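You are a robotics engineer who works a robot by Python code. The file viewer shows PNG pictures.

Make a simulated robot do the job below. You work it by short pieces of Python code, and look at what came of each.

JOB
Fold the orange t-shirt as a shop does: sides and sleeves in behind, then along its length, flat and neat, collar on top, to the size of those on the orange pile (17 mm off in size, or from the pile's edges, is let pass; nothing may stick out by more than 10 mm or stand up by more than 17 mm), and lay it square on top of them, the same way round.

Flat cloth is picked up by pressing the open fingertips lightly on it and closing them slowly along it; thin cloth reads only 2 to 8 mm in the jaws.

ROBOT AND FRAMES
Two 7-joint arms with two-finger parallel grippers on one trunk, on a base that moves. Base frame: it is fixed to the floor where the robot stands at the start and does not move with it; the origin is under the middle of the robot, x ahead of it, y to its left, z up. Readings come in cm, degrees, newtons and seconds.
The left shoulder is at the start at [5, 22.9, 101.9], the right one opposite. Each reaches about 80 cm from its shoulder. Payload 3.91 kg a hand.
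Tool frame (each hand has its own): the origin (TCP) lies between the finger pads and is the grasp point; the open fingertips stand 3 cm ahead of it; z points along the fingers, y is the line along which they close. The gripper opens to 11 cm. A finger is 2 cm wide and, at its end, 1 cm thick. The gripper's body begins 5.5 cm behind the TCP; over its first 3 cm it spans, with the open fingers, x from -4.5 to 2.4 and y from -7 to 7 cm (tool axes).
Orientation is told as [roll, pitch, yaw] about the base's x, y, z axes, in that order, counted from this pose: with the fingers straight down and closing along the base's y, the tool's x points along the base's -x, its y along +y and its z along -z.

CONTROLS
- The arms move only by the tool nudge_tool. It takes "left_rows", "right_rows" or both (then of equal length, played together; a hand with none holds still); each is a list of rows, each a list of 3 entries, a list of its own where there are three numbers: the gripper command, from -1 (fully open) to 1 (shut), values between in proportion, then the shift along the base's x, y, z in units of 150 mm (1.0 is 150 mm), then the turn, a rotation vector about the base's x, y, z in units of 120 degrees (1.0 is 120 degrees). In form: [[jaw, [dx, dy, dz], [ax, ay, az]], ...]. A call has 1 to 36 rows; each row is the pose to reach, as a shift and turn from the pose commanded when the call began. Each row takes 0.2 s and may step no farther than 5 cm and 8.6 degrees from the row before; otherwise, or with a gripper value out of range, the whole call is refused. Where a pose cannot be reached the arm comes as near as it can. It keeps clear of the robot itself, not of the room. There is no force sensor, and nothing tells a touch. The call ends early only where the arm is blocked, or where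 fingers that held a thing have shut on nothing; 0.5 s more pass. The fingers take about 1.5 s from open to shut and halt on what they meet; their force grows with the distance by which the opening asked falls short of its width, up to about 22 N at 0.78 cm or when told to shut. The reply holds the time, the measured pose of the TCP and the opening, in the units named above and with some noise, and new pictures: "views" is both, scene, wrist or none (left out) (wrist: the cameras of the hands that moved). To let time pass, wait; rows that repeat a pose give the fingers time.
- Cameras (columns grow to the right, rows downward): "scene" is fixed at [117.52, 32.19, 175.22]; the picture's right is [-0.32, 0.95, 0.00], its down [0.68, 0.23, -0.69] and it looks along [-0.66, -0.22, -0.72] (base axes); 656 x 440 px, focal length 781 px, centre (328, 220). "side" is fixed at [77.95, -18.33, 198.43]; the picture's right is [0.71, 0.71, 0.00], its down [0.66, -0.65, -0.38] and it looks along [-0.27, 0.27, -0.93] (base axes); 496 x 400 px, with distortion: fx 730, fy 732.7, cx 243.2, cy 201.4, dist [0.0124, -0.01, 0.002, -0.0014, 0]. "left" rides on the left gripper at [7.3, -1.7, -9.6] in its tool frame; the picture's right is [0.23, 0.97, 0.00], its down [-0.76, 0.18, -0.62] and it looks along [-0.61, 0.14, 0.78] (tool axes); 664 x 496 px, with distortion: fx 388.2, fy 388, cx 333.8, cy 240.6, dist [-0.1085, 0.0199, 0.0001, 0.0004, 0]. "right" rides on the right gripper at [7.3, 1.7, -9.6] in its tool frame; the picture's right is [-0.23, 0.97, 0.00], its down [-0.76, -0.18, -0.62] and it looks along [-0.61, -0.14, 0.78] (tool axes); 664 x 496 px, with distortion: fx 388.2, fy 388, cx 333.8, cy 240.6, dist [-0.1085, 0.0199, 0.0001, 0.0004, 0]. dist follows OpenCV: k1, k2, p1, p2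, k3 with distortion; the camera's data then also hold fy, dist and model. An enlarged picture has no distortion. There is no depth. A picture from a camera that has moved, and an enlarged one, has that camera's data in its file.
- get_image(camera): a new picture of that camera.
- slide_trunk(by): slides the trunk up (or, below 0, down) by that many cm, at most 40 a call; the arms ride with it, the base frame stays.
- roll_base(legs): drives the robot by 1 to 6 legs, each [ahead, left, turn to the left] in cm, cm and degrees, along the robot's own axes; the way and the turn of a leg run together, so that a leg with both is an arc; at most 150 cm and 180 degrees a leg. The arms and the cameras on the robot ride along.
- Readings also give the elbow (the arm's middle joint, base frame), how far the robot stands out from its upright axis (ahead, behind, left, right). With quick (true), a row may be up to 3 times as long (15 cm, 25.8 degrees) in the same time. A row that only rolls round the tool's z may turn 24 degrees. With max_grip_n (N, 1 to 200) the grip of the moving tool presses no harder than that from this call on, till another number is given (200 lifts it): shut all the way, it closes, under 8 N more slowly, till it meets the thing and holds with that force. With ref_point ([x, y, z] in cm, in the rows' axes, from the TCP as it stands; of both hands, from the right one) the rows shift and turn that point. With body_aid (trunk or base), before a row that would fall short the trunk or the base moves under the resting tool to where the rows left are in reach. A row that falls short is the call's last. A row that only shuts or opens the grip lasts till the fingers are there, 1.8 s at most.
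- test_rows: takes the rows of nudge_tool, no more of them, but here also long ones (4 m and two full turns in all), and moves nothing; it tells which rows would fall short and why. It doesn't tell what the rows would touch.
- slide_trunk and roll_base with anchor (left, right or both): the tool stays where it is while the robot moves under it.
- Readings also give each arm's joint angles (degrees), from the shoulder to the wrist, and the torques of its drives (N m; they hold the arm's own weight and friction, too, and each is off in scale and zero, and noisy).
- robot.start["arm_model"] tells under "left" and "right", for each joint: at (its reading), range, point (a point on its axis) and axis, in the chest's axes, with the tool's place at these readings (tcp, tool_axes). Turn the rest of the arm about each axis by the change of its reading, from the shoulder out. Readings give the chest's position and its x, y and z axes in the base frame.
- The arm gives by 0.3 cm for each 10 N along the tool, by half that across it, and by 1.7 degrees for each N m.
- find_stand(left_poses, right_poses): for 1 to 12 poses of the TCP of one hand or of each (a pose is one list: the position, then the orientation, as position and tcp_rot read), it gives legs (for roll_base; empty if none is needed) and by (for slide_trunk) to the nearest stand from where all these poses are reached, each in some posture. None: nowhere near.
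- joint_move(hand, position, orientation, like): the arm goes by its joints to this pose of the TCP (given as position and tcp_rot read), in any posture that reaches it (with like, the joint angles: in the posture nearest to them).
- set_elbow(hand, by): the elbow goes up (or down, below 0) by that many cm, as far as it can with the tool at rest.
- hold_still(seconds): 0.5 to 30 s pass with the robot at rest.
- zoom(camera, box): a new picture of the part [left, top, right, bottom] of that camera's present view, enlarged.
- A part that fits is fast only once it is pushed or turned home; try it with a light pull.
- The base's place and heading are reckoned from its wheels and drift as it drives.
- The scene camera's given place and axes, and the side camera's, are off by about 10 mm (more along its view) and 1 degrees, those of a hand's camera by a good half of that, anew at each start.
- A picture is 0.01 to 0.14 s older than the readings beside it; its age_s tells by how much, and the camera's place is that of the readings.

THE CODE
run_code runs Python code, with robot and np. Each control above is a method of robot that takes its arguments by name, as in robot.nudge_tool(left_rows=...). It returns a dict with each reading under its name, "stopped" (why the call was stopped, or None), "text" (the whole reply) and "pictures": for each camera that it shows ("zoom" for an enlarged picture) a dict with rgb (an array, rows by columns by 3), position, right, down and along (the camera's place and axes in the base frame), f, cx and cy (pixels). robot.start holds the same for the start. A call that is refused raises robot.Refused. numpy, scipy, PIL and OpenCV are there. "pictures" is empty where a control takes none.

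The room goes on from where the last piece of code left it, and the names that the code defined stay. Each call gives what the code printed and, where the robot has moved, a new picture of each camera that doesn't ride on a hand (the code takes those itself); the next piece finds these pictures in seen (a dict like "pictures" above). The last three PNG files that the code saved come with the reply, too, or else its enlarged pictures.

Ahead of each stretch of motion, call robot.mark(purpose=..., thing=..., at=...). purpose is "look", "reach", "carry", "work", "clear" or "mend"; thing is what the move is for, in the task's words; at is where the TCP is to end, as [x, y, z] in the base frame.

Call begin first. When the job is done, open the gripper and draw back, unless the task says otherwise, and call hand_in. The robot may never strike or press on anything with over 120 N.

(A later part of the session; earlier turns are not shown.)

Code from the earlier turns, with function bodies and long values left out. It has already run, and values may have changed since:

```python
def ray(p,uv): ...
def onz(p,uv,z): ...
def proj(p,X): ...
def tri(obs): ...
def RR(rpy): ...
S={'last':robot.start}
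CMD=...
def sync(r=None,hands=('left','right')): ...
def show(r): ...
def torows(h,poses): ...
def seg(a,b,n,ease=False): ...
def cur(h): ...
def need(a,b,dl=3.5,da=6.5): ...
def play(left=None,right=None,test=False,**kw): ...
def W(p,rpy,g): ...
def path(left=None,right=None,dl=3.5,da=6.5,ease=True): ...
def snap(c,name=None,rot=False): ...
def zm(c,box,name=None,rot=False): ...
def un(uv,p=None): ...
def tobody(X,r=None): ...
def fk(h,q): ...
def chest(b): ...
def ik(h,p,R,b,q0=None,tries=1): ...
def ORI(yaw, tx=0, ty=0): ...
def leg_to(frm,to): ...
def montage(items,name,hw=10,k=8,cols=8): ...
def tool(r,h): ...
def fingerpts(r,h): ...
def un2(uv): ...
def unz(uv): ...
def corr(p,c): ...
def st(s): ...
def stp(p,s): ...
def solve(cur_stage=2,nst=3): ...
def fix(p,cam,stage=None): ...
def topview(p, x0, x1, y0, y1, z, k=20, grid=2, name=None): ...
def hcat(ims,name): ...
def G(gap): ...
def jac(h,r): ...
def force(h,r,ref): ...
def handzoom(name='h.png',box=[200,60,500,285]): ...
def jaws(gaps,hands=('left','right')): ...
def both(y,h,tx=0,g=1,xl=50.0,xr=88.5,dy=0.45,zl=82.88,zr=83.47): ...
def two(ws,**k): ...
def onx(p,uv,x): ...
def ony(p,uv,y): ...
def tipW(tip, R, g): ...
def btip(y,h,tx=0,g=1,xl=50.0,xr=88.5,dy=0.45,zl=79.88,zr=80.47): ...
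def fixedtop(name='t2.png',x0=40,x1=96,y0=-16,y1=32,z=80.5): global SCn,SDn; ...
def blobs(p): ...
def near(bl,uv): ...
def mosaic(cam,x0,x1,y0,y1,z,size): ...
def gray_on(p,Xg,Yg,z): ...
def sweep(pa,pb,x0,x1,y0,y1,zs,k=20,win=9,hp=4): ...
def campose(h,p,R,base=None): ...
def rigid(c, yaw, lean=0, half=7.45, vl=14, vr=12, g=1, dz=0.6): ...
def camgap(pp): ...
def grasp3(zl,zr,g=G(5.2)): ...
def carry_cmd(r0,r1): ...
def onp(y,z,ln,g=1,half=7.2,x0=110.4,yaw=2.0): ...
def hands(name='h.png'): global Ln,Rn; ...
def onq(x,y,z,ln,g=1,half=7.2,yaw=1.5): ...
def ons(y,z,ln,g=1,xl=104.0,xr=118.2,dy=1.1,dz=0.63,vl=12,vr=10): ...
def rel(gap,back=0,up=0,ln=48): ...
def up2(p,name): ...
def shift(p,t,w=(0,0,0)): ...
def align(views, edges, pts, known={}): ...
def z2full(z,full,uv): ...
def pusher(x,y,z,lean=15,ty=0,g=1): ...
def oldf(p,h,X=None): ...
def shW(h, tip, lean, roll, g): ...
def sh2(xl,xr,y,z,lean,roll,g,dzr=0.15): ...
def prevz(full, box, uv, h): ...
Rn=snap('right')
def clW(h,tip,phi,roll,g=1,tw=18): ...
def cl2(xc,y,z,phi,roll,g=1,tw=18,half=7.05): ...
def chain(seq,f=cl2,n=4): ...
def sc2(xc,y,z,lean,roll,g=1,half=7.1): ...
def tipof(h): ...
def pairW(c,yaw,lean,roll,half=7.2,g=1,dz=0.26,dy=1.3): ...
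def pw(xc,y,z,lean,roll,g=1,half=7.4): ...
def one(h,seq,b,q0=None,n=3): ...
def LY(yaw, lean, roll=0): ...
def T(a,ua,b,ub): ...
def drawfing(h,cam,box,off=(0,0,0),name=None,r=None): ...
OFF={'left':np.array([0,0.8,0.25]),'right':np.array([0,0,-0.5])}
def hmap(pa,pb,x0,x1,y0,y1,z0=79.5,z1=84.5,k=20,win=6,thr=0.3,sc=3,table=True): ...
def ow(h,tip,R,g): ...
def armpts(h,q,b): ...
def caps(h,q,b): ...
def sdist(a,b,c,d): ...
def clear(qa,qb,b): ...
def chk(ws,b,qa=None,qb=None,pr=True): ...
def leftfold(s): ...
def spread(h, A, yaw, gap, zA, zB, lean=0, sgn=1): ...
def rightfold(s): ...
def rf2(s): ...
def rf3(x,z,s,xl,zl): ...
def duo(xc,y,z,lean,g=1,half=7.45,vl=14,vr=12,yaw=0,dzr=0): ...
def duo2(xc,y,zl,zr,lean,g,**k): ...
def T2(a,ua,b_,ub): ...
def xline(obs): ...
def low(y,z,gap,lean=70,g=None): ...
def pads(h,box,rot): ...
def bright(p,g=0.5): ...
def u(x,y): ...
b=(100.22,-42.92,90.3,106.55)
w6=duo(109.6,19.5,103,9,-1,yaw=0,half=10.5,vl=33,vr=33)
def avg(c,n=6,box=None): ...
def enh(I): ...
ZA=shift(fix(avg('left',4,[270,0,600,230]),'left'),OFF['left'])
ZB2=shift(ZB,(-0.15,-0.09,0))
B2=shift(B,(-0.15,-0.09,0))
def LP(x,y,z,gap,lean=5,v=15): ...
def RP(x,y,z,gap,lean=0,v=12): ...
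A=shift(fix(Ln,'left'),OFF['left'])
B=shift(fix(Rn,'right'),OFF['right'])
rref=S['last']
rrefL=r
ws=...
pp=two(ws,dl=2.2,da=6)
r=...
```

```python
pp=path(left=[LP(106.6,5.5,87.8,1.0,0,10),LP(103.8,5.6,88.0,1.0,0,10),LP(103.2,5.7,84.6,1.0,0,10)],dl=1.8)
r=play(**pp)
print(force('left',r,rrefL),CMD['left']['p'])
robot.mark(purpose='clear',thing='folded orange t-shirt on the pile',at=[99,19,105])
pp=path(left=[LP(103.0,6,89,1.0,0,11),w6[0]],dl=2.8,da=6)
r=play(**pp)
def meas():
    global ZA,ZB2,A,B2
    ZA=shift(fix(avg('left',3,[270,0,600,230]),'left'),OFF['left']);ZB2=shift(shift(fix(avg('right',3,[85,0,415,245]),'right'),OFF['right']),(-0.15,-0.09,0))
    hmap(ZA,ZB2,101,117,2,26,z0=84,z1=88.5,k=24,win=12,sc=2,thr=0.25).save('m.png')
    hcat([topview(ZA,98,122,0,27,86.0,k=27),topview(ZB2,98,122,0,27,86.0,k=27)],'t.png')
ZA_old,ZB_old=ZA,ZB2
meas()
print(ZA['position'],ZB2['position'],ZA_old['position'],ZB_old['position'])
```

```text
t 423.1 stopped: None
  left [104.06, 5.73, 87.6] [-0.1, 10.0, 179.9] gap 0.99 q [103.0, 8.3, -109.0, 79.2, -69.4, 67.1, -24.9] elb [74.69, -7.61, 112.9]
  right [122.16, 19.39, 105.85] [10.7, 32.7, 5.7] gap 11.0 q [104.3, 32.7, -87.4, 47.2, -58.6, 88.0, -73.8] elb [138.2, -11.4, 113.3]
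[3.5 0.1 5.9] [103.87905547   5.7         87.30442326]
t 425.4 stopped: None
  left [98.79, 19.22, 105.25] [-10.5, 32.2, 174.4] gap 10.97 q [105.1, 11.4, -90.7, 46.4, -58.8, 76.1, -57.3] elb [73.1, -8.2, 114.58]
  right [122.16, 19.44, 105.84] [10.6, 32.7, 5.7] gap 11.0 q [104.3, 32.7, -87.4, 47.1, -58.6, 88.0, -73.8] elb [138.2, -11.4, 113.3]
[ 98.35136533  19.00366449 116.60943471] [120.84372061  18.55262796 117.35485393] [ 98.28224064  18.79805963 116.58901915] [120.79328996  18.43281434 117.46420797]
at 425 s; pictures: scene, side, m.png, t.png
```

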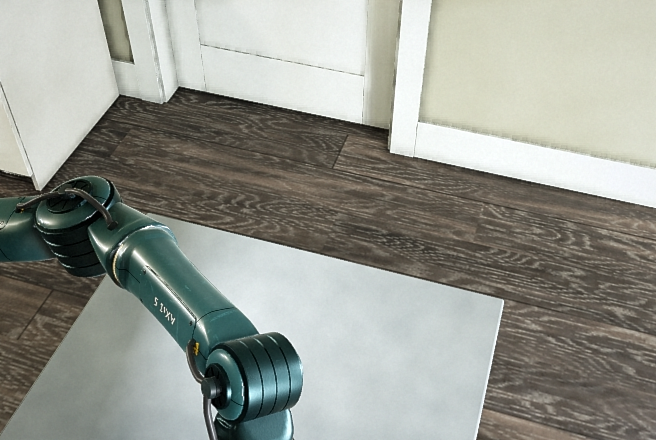

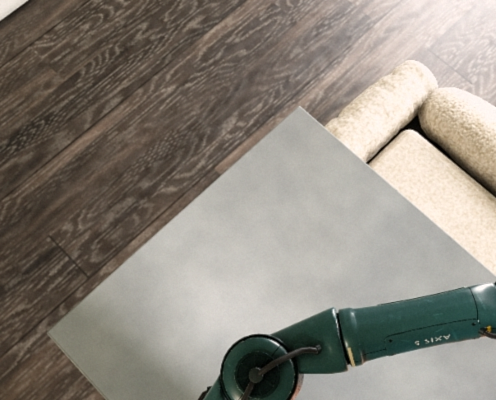

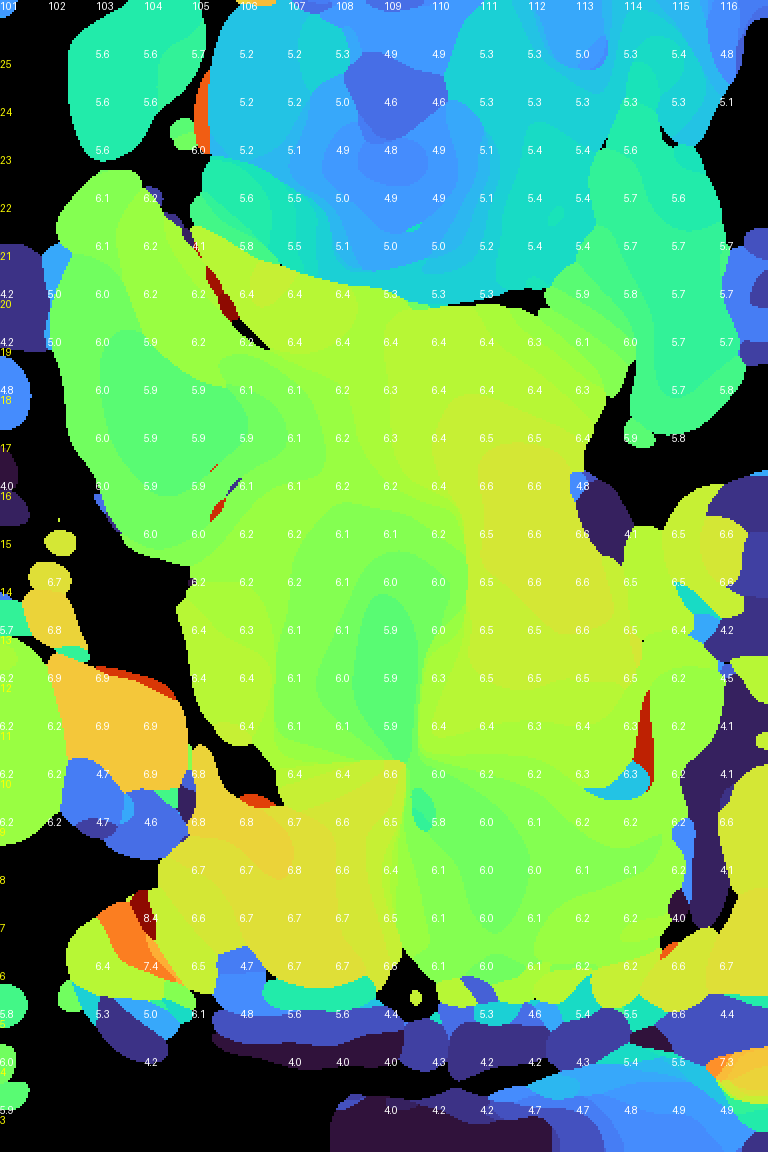

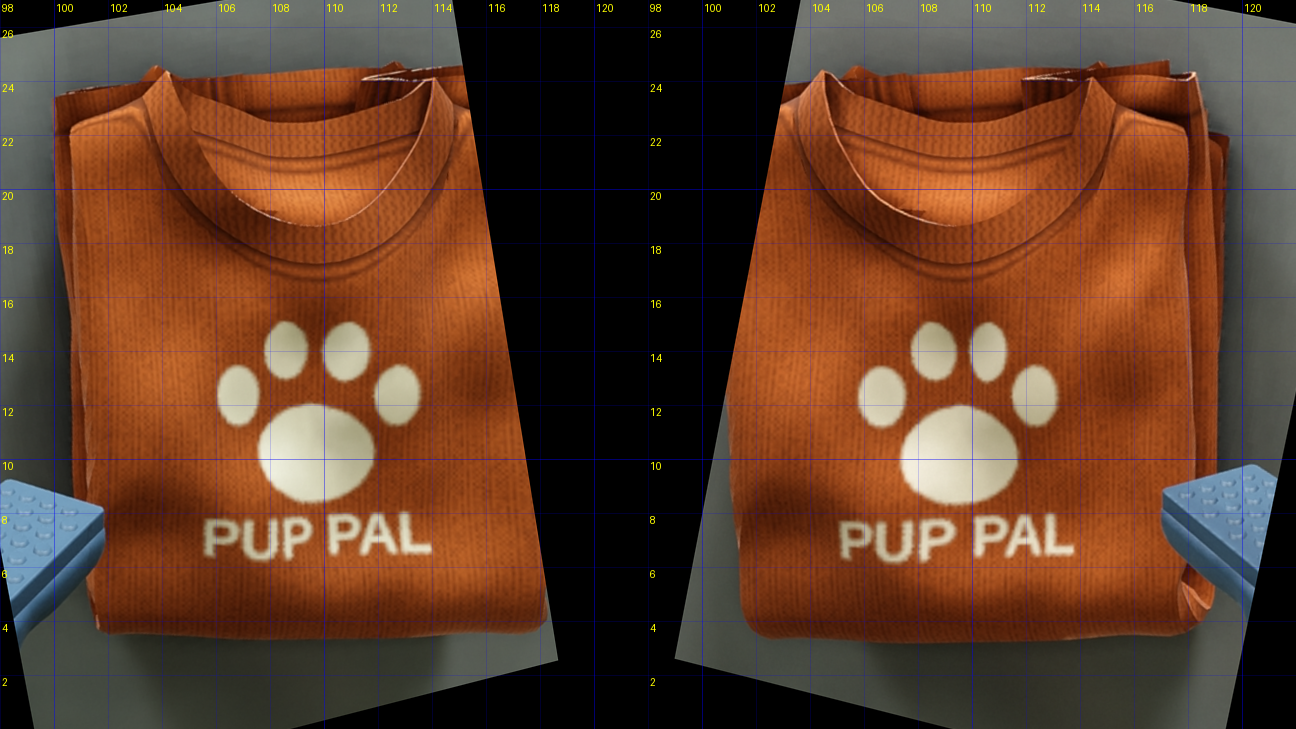

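```python
ZA_1,ZB_1=ZA,ZB2
def RL(yl,yr,z,lean=2): return (LP(103.3,yl,z,11.1,lean,18),RP(116.0,yr,z,11.1,lean,18))
ws=[RL(12,12,90,3),RL(10.9,10.9,87.2),RL(10.9,10.9,85.7)]
chk(ws,b)
pp=two(ws,dl=2.6,da=5);print(len(pp['left']),camgap(pp),pp['left'][-1][2])
if min(camgap(pp))>5.2:
    robot.mark(purpose='work',thing='top half of the folded orange t-shirt',at=[103.6,12.1,88.3])
    r=play(**pp);rref=r
    hands('h.png')
    A=shift(fix(Ln,'left'),OFF['left']);B=shift(fix(Rn,'right'),OFF['right'])
    A_0,B_0=A,B
    hcat([topview(A,96,112,0,28,85.6,k=30,grid=1),topview(B,107,123,0,28,85.6,k=30,grid=1)],'t.png')
    print(CMD['left']['p'],CMD['right']['p'])
```

```text
[ 97.  10. -94.  67. -75.  74. -35.] 0.0 | [ 97.  40. -92.  80. -73.  79. -50.] 0.0 clear 0.7
   [ 94.  11. -95.  70. -76.  72. -34.] 0.0 | [ 94.  41. -93.  83. -75.  77. -49.] 0.0 clear 0.4
   [ 93.  11. -95.  70. -77.  70. -34.] 0.0 | [ 93.  41. -93.  83. -75.  75. -50.] 0.0 clear 0.1
9 [19.0, 16.3, 13.5, 10.8, 8.1, 5.4, 5.4, 5.4, 5.4] -0.989247311827957
t 428.5 stopped: None
  left [103.65, 10.85, 88.27] [-2.2, 17.5, 179.3] gap 10.97 q [99.4, 9.6, -105.8, 69.7, -67.7, 64.4, -35.6] elb [74.02, -7.38, 111.09]
  right [117.34, 11.12, 88.94] [2.1, 18.3, 0.2] gap 10.95 q [96.4, 40.9, -99.2, 83.4, -71.9, 72.0, -50.3] elb [141.9, -13.11, 109.09]
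[103.57294902  10.80042582  88.30143148] [117.27705098  11.07042582  89.05143148]
at 429 s; pictures: scene, side, h.png, t.png
```

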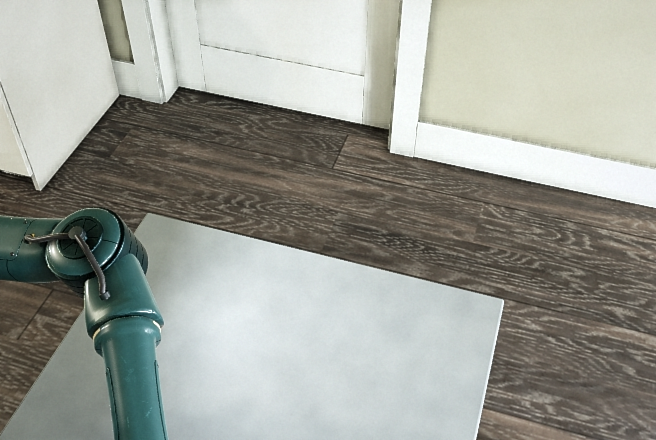

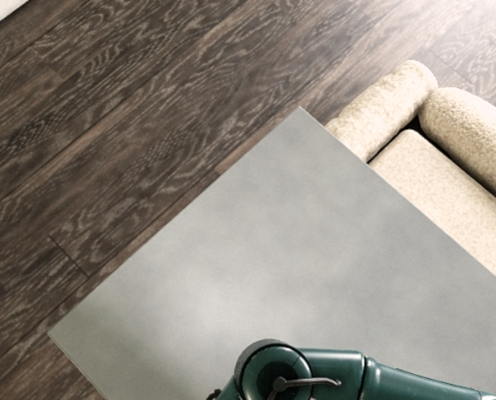

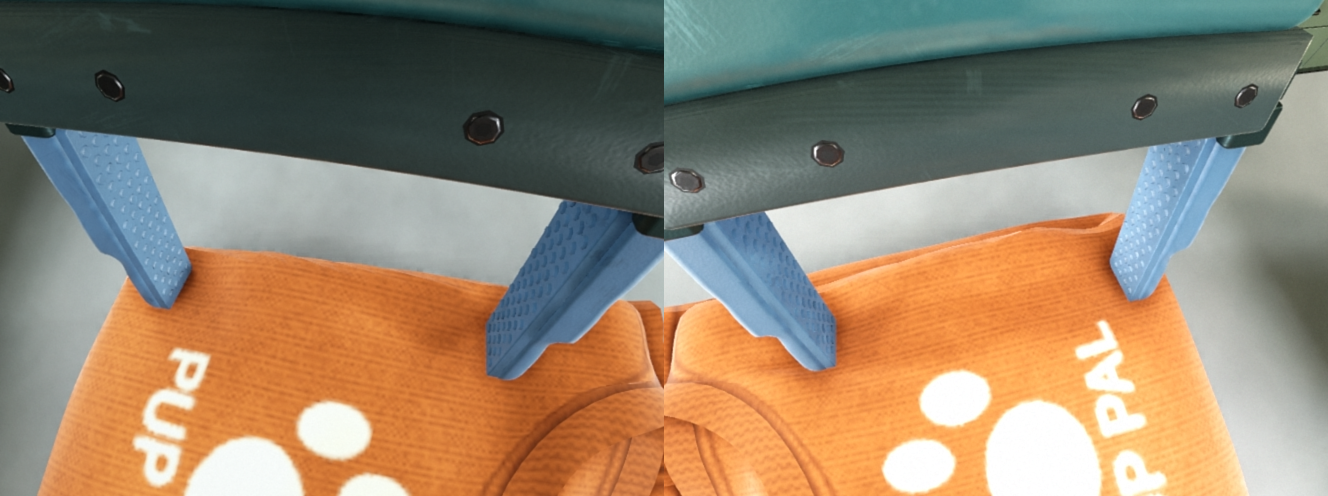

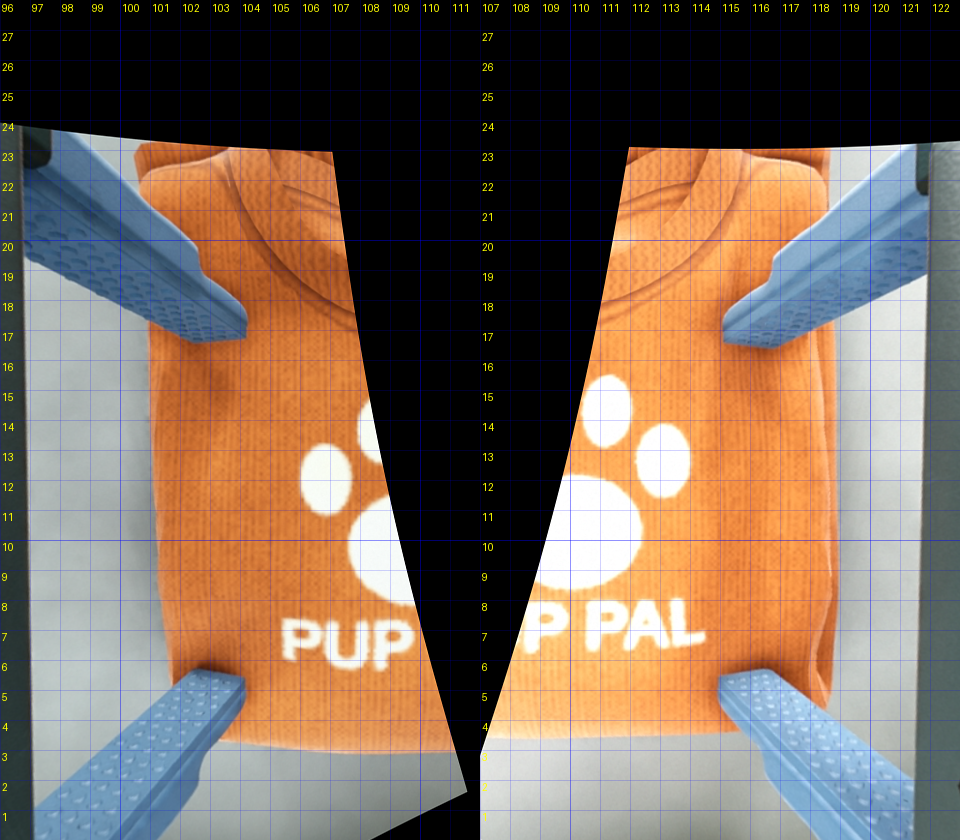

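```python
pp=two([RL(11.8,12.1,85.65)],dl=0.3)
r=play(**pp)
print(force('left',r,rref),force('right',r,rref))
hands('h.png')
A=shift(fix(Ln,'left'),OFF['left']);B=shift(fix(Rn,'right'),OFF['right'])
hcat([topview(A,96,112,0,28,85.6,k=30,grid=1),topview(B,107,123,0,28,85.6,k=30,grid=1)],'t.png')
```

```text
t 429.8 stopped: None
  left [103.67, 11.73, 88.25] [-2.2, 17.5, 179.2] gap 10.98 q [98.7, 8.5, -105.4, 66.6, -67.3, 65.3, -37.5] elb [74.6, -7.29, 110.81]
  right [117.33, 12.23, 88.84] [1.9, 18.3, 0.2] gap 10.98 q [95.9, 39.1, -98.9, 79.7, -71.3, 72.7, -52.1] elb [141.1, -12.5, 108.9]
[-1.3 -1.3  0.6] [ 0.7 -1.6 -0.1]
at 430 s; pictures: scene, side, h.png, t.png
```

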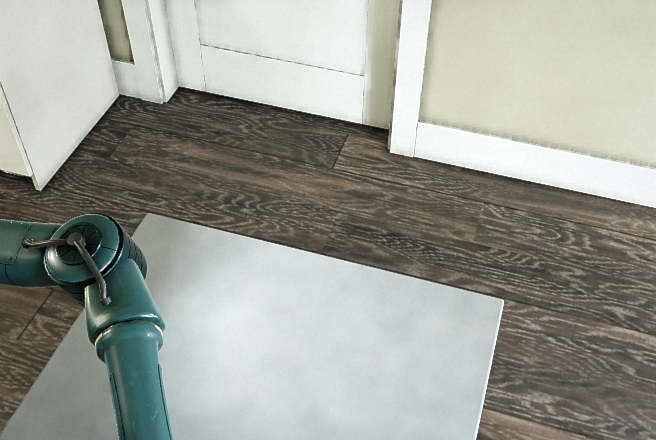

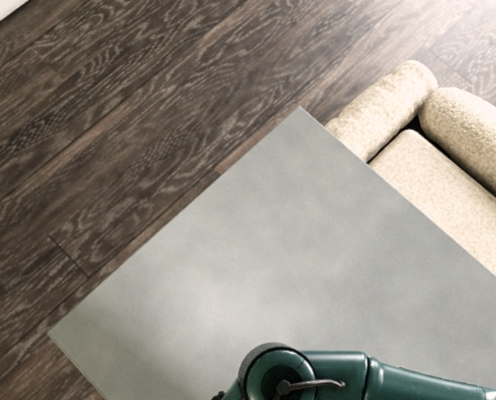

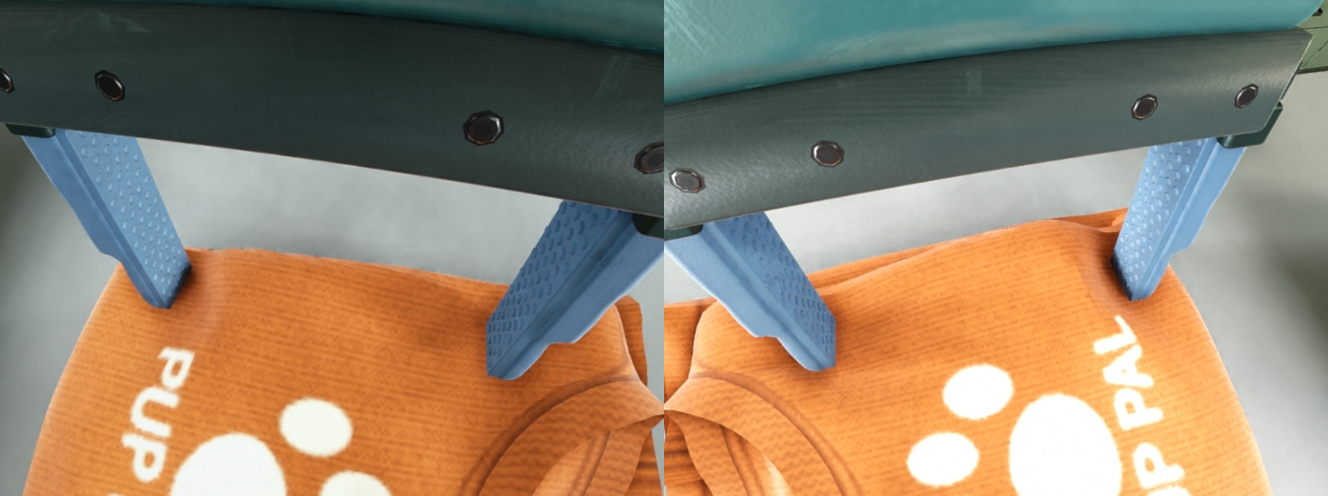

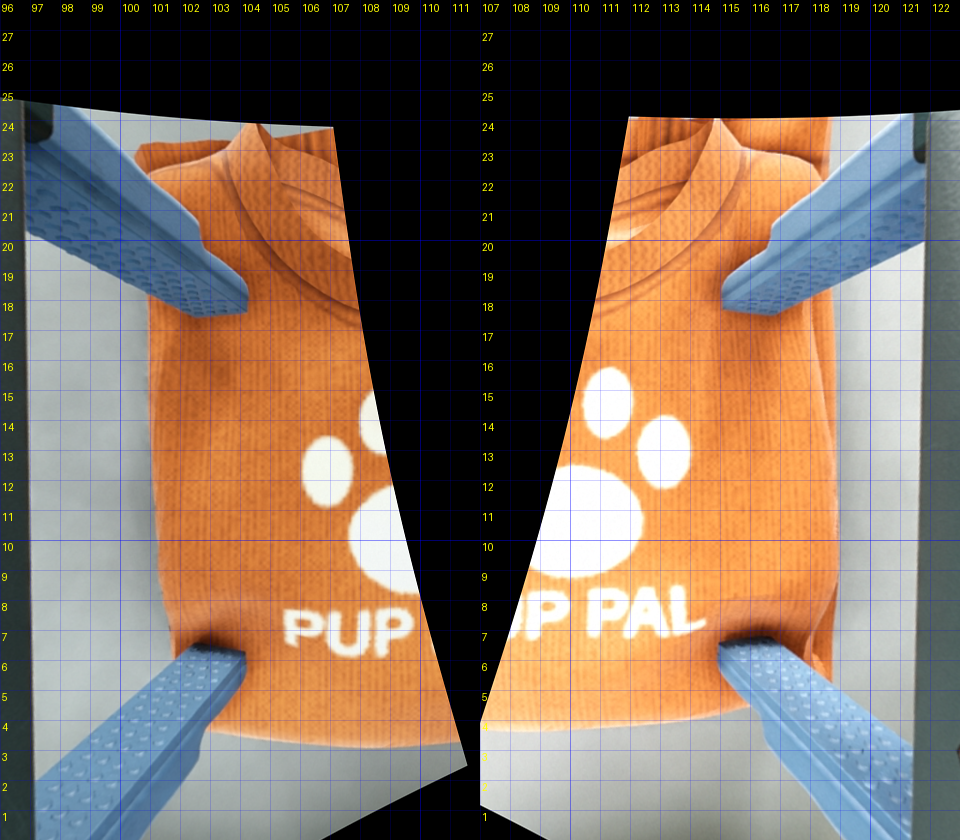

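```python
r1=S['last']
pp=two([RL(11.85,12.15,85.4,-1.0),RL(12.4,12.8,85.42,-1.5)],dl=0.3,da=2)
r=play(**pp)
print(force('left',r,r1),force('right',r,r1),CMD['left']['p'],CMD['right']['p'])
hands('h.png')
A=shift(fix(Ln,'left'),OFF['left']);B=shift(fix(Rn,'right'),OFF['right'])
hcat([topview(A,96,112,0,28,85.6,k=30,grid=1),topview(B,107,123,0,28,85.6,k=30,grid=1)],'t.png')
```

```text
t 431.5 stopped: None
  left [103.65, 12.5, 88.06] [1.4, 17.9, -179.5] gap 10.97 q [96.8, 6.4, -104.1, 59.9, -64.4, 69.2, -41.5] elb [75.7, -7.09, 109.8]
  right [117.3, 13.07, 88.65] [-1.6, 18.1, -0.8] gap 10.95 q [95.0, 35.9, -98.4, 73.3, -68.9, 76.4, -54.8] elb [139.69, -11.51, 108.6]
[0.3 0.4 0.2] [-1.   1.  -0.3] [103.57294902  12.47468727  88.02219184] [117.27705098  13.14468727  88.77219184]
at 432 s; pictures: scene, side, h.png, t.png
```

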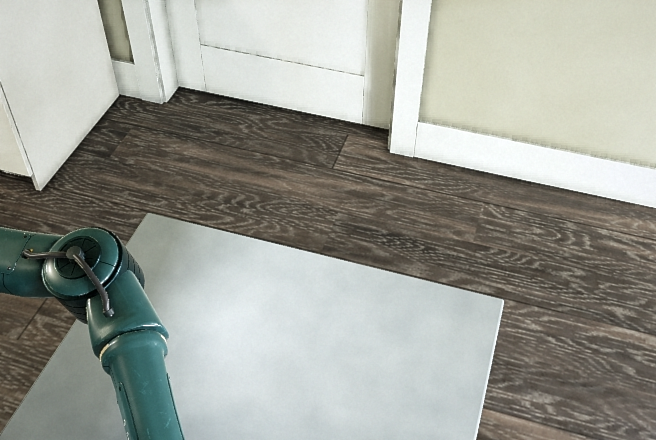

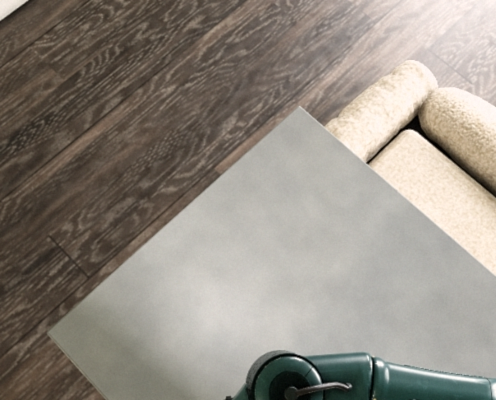

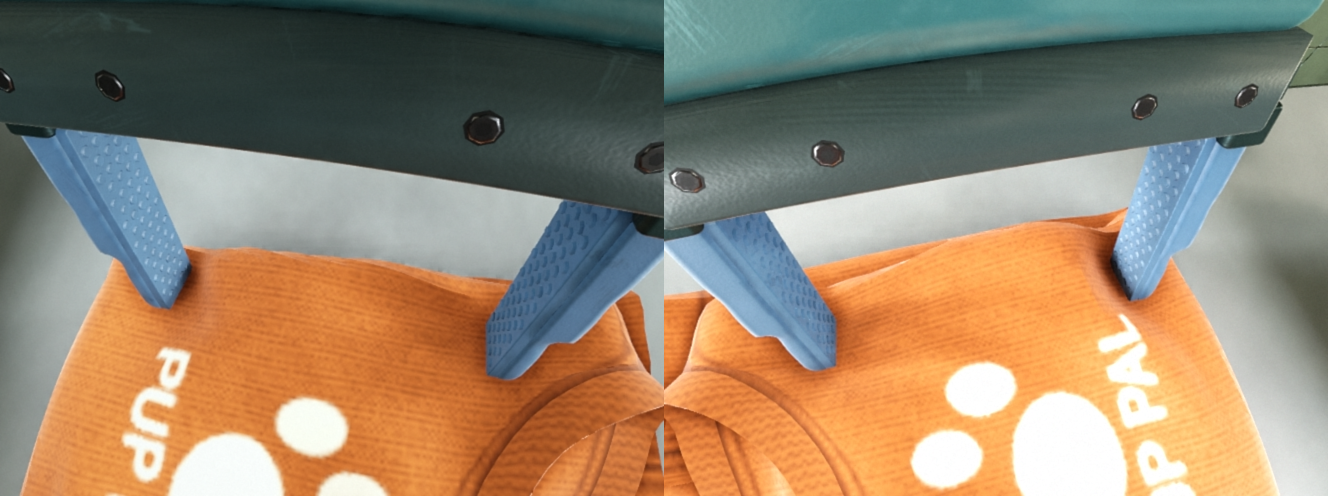

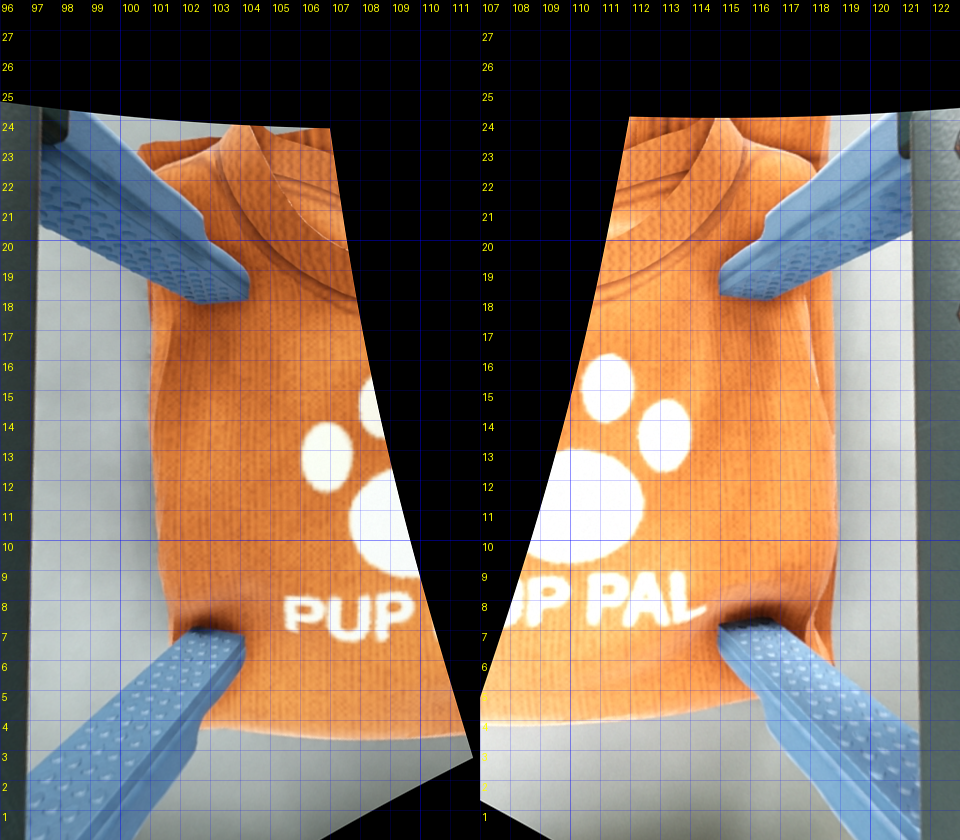

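```python
def SH(yl,yr,z,lean=0,gap=1.0): return (LP(102.9,yl,z,gap,lean,17),RP(116.2,yr,z,gap,lean,17))
ws=[RL(12.9,13.4,85.95,-6.5),RL(13.2,13.7,87.8,-5)]
w2=[SH(18.5,19,88.8,1,4.5),SH(20.3,20.4,87.3,3)]
chk(ws+w2+[SH(21.8,22.2,85.1,3)],b)
pp=two(ws[:1],dl=0.3,da=1.7)
r=play(**pp)
hands('h.png')
A=shift(fix(Ln,'left'),OFF['left']);B=shift(fix(Rn,'right'),OFF['right'])
hcat([topview(A,96,112,0,28,85.6,k=30,grid=1),topview(B,107,123,0,28,85.6,k=30,grid=1)],'t0.png')
pp=two(ws[1:]+w2,dl=1.5,da=4);print(camgap(pp))
if min(camgap(pp))>5.2:
    r=play(**pp)
    hands('h.png')
    A=shift(fix(Ln,'left'),OFF['left']);B=shift(fix(Rn,'right'),OFF['right'])
    hcat([topview(A,96,112,0,28,85.6,k=30,grid=1),topview(B,107,123,0,28,85.6,k=30,grid=1)],'t.png')
```

```text
[  95.    2. -102.   49.  -60.   76.  -46.] 0.0 | [  97.   31. -101.   64.  -63.   82.  -59.] 0.0 clear -0.3
   [  97.    3. -102.   50.  -61.   77.  -46.] 0.0 | [ 98.  32. -99.  65. -64.  83. -58.] 0.0 clear 0.7
   [  96.   -5. -102.   31.  -63.   79.  -56.] 0.0 | [  98.   25. -100.   51.  -66.   82.  -66.] 0.0 clear 1.0
   [  94.  -10. -102.   20.  -63.   78.  -63.] 0.0 | [  96.   23. -100.   48.  -66.   79.  -68.] 0.0 clear 0.0
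   [  90.  -16. -102.    8.  -63.   78.  -69.] 0.76 | [  93.   18. -100.   37.  -66.   79.  -74.] 0.0 clear 0.3
t 432.8 stopped: None
  left [103.66, 13.19, 88.57] [6.9, 17.6, -177.9] gap 10.97 q [95.4, 2.6, -102.3, 49.7, -60.7, 76.4, -46.1] elb [77.82, -7.0, 109.09]
  right [117.3, 13.92, 89.18] [-6.7, 18.0, -2.3] gap 10.93 q [94.6, 31.7, -97.8, 64.6, -65.4, 82.5, -57.9] elb [137.69, -10.42, 108.5]
[5.5, 5.5, 5.5, 5.5, 5.5, 5.5, 5.5, 5.5]
t 435.6 stopped: None
  left [103.31, 20.22, 89.89] [-3.4, 16.8, 179.0] gap 0.98 q [93.8, -9.5, -101.8, 21.7, -64.0, 77.8, -61.7] elb [84.29, -7.71, 108.21]
  right [117.46, 20.53, 90.56] [3.2, 17.2, 0.7] gap 0.99 q [94.6, 23.6, -96.2, 47.9, -69.3, 79.9, -67.3] elb [133.61, -8.59, 108.71]
at 436 s; pictures: scene, side, t0.png, h.png, t.png
```

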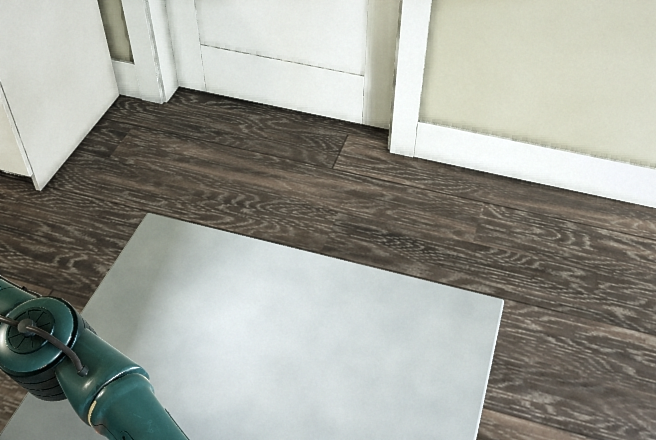

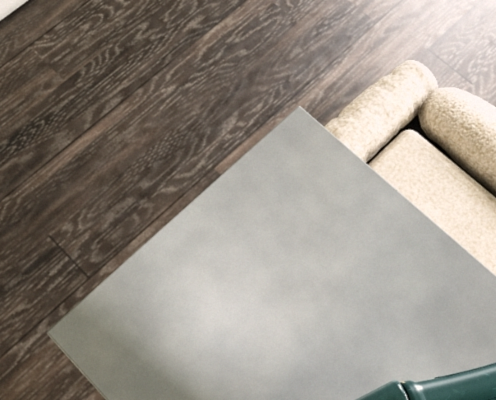

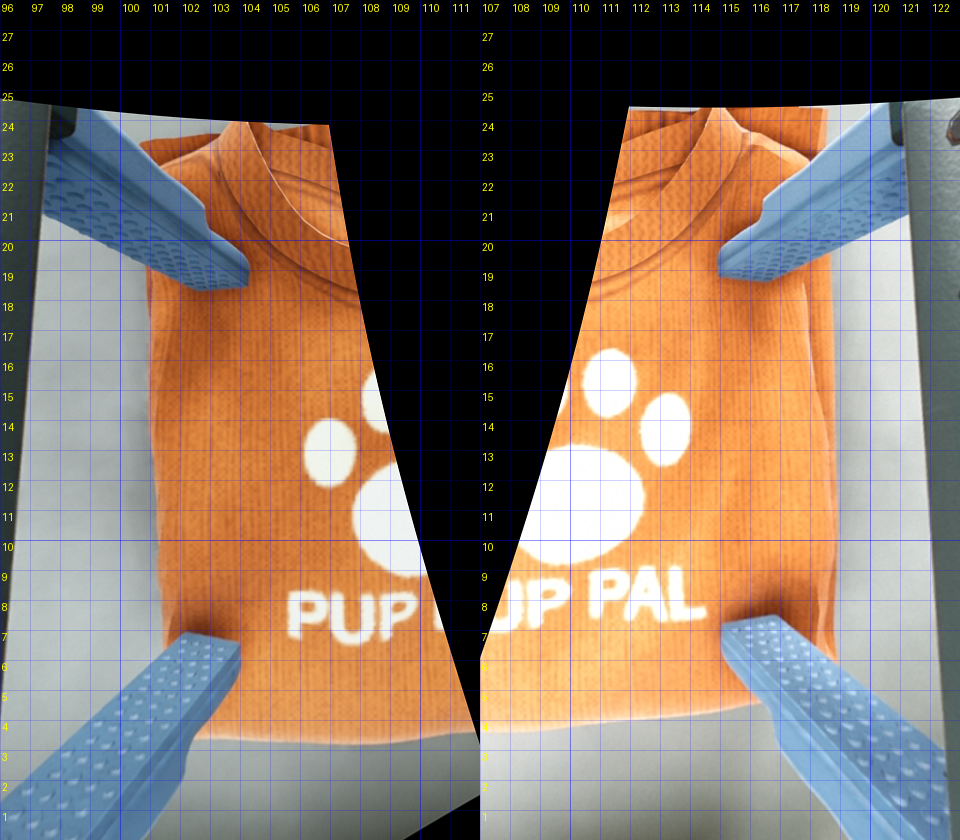

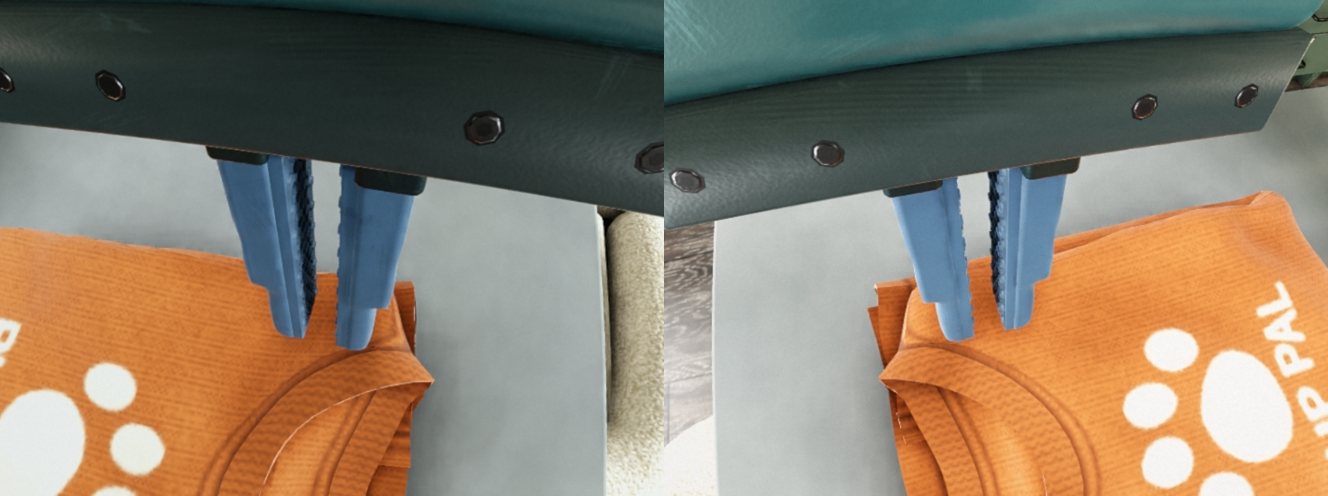

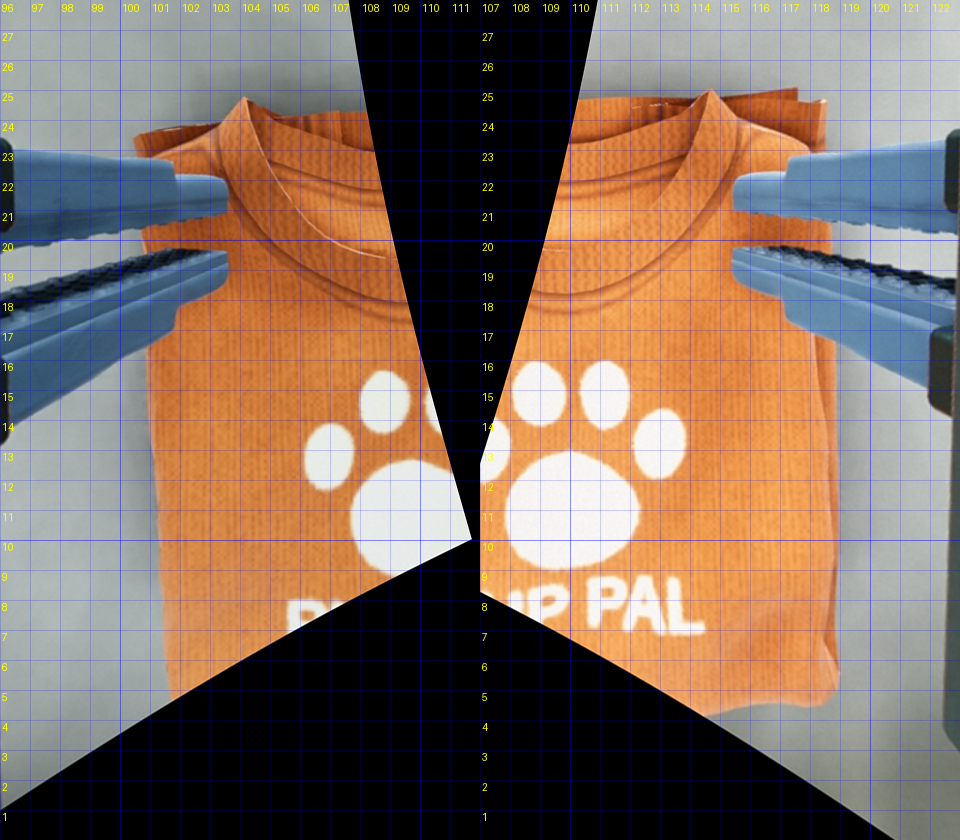

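```python
r1=S['last']
ws=[SH(19.8,20.2,85.2,6,1.0),SH(20.5,21.3,85.2,6,1.0)]
chk(ws,b)
pp=two(ws[:1],dl=0.7,da=3)
for h,i in (('left',0),('right',1)): pp[h]+=seg(ws[0][i],ws[1][i],4,False)
r=play(**pp)
print(force('left',r,r1),force('right',r,r1),CMD['left']['p'],CMD['right']['p'])
hands('h.png')
A=shift(fix(Ln,'left'),OFF['left']);B=shift(fix(Rn,'right'),OFF['right'])
hcat([topview(A,96,112,0,28,85.3,k=30,grid=1),topview(B,107,123,0,28,85.3,k=30,grid=1)],'t.png')
```

```text
[  94.   -3. -103.   36.  -67.   70.  -55.] 0.0 | [ 93.  27. -97.  55. -72.  74. -65.] 0.0 clear 0.4
   [  93.   -6. -103.   30.  -66.   71.  -58.] 0.0 | [ 93.  24. -97.  49. -71.  75. -68.] 0.0 clear 0.1
t 437.6 stopped: None
  left [103.35, 20.22, 87.82] [-6.2, 16.7, 178.2] gap 0.99 q [92.8, -5.7, -103.1, 30.4, -66.1, 71.6, -58.1] elb [82.3, -7.29, 107.7]
  right [117.46, 21.18, 88.61] [6.2, 17.1, 1.6] gap 1.0 q [92.6, 24.3, -96.4, 49.4, -71.2, 75.1, -67.6] elb [134.01, -8.7, 107.71]
[-1.3 -1.4  1.8] [ 0.2 -1.7  3. ] [103.22288489  20.2001168   87.80319806] [117.42711511  21.2701168   88.55319806]
at 438 s; pictures: scene, side, h.png, t.png
```

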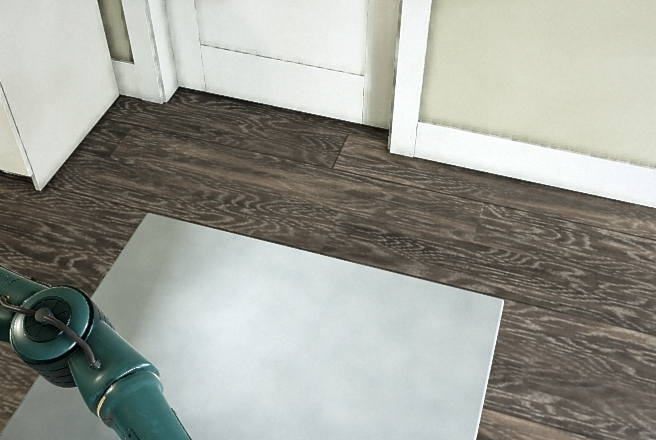

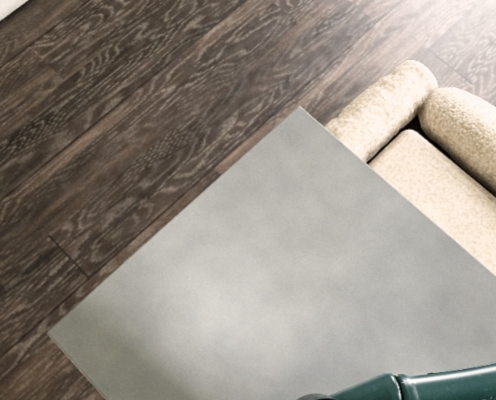

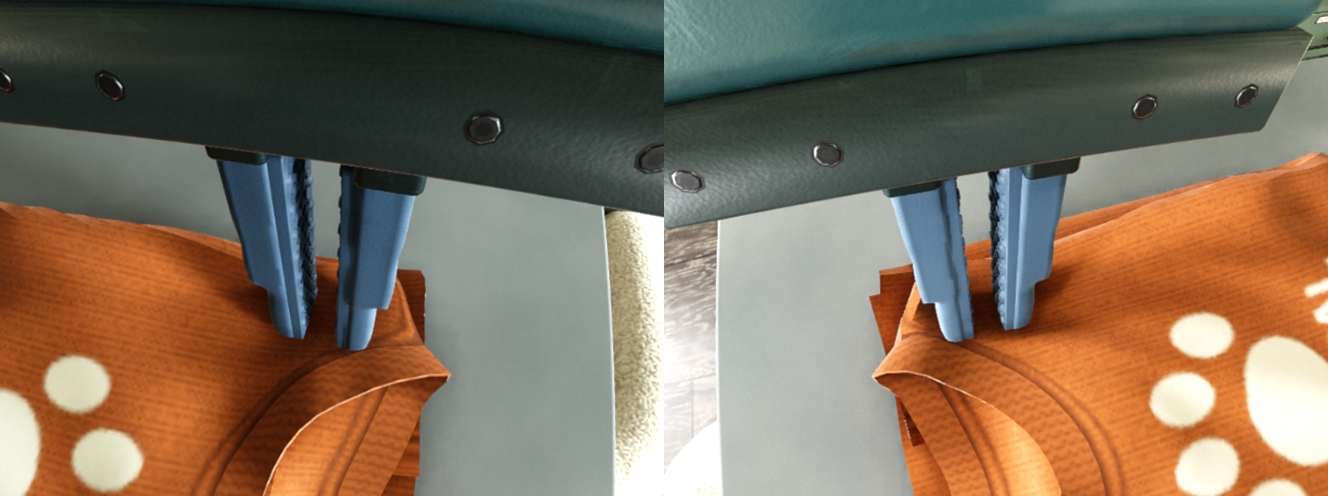

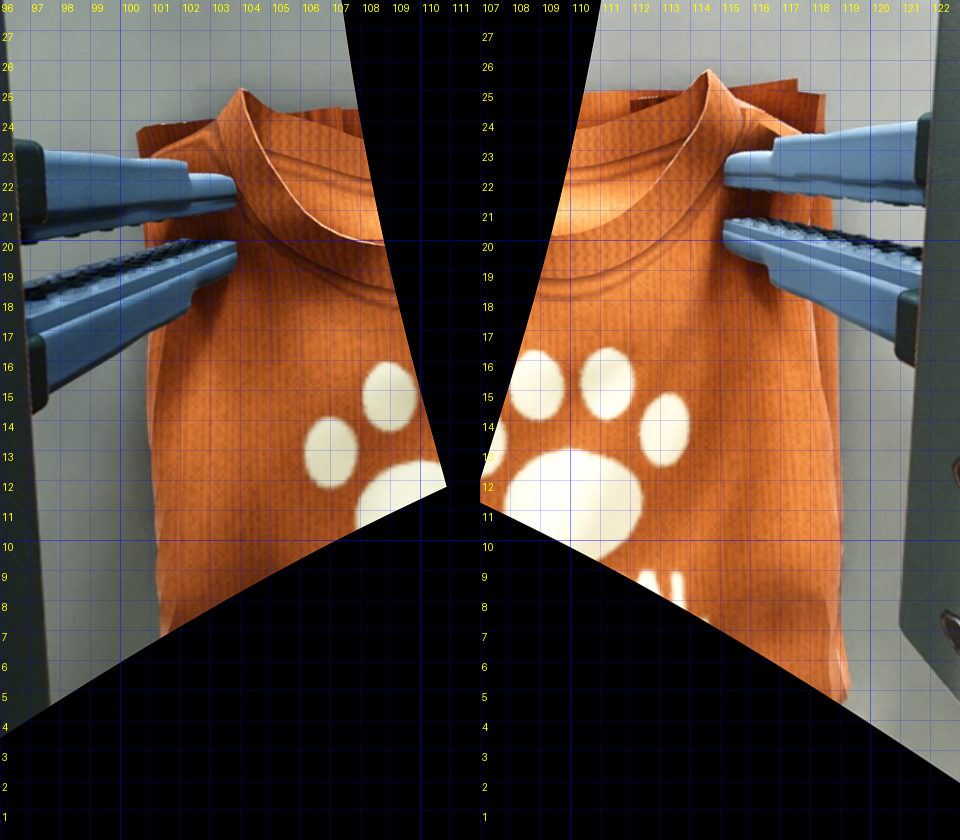

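```python
robot.mark(purpose='clear',thing='folded orange t-shirt on the pile',at=[99,19,105])
ws=[SH(20.7,21.55,85.6,6,1.0),SH(20.8,21.6,88.5,7,1.6),w6]
pp=two(ws,dl=2.2,da=5);print(len(pp['left']),camgap(pp))
r=play(**pp)
meas()
print(ZA['position'],ZB2['position'])
```

```text
10 [5.6, 5.6, 5.6, 7.8, 10.1, 12.4, 14.7, 17.1, 19.4, 21.8]
t 440.1 stopped: None
  left [98.72, 19.15, 105.21] [-10.8, 32.4, 174.0] gap 10.98 q [106.2, 11.9, -93.4, 47.1, -56.1, 74.8, -58.1] elb [72.8, -8.41, 115.01]
  right [122.13, 19.35, 105.93] [10.8, 32.5, 5.6] gap 10.99 q [104.4, 33.1, -87.2, 48.0, -58.9, 87.8, -73.1] elb [138.28, -11.51, 113.41]
[ 98.24438857  18.90871183 116.57866072] [120.74287215  18.44278619 117.4341337 ]
at 440 s; pictures: scene, side, m.png, t.png
```

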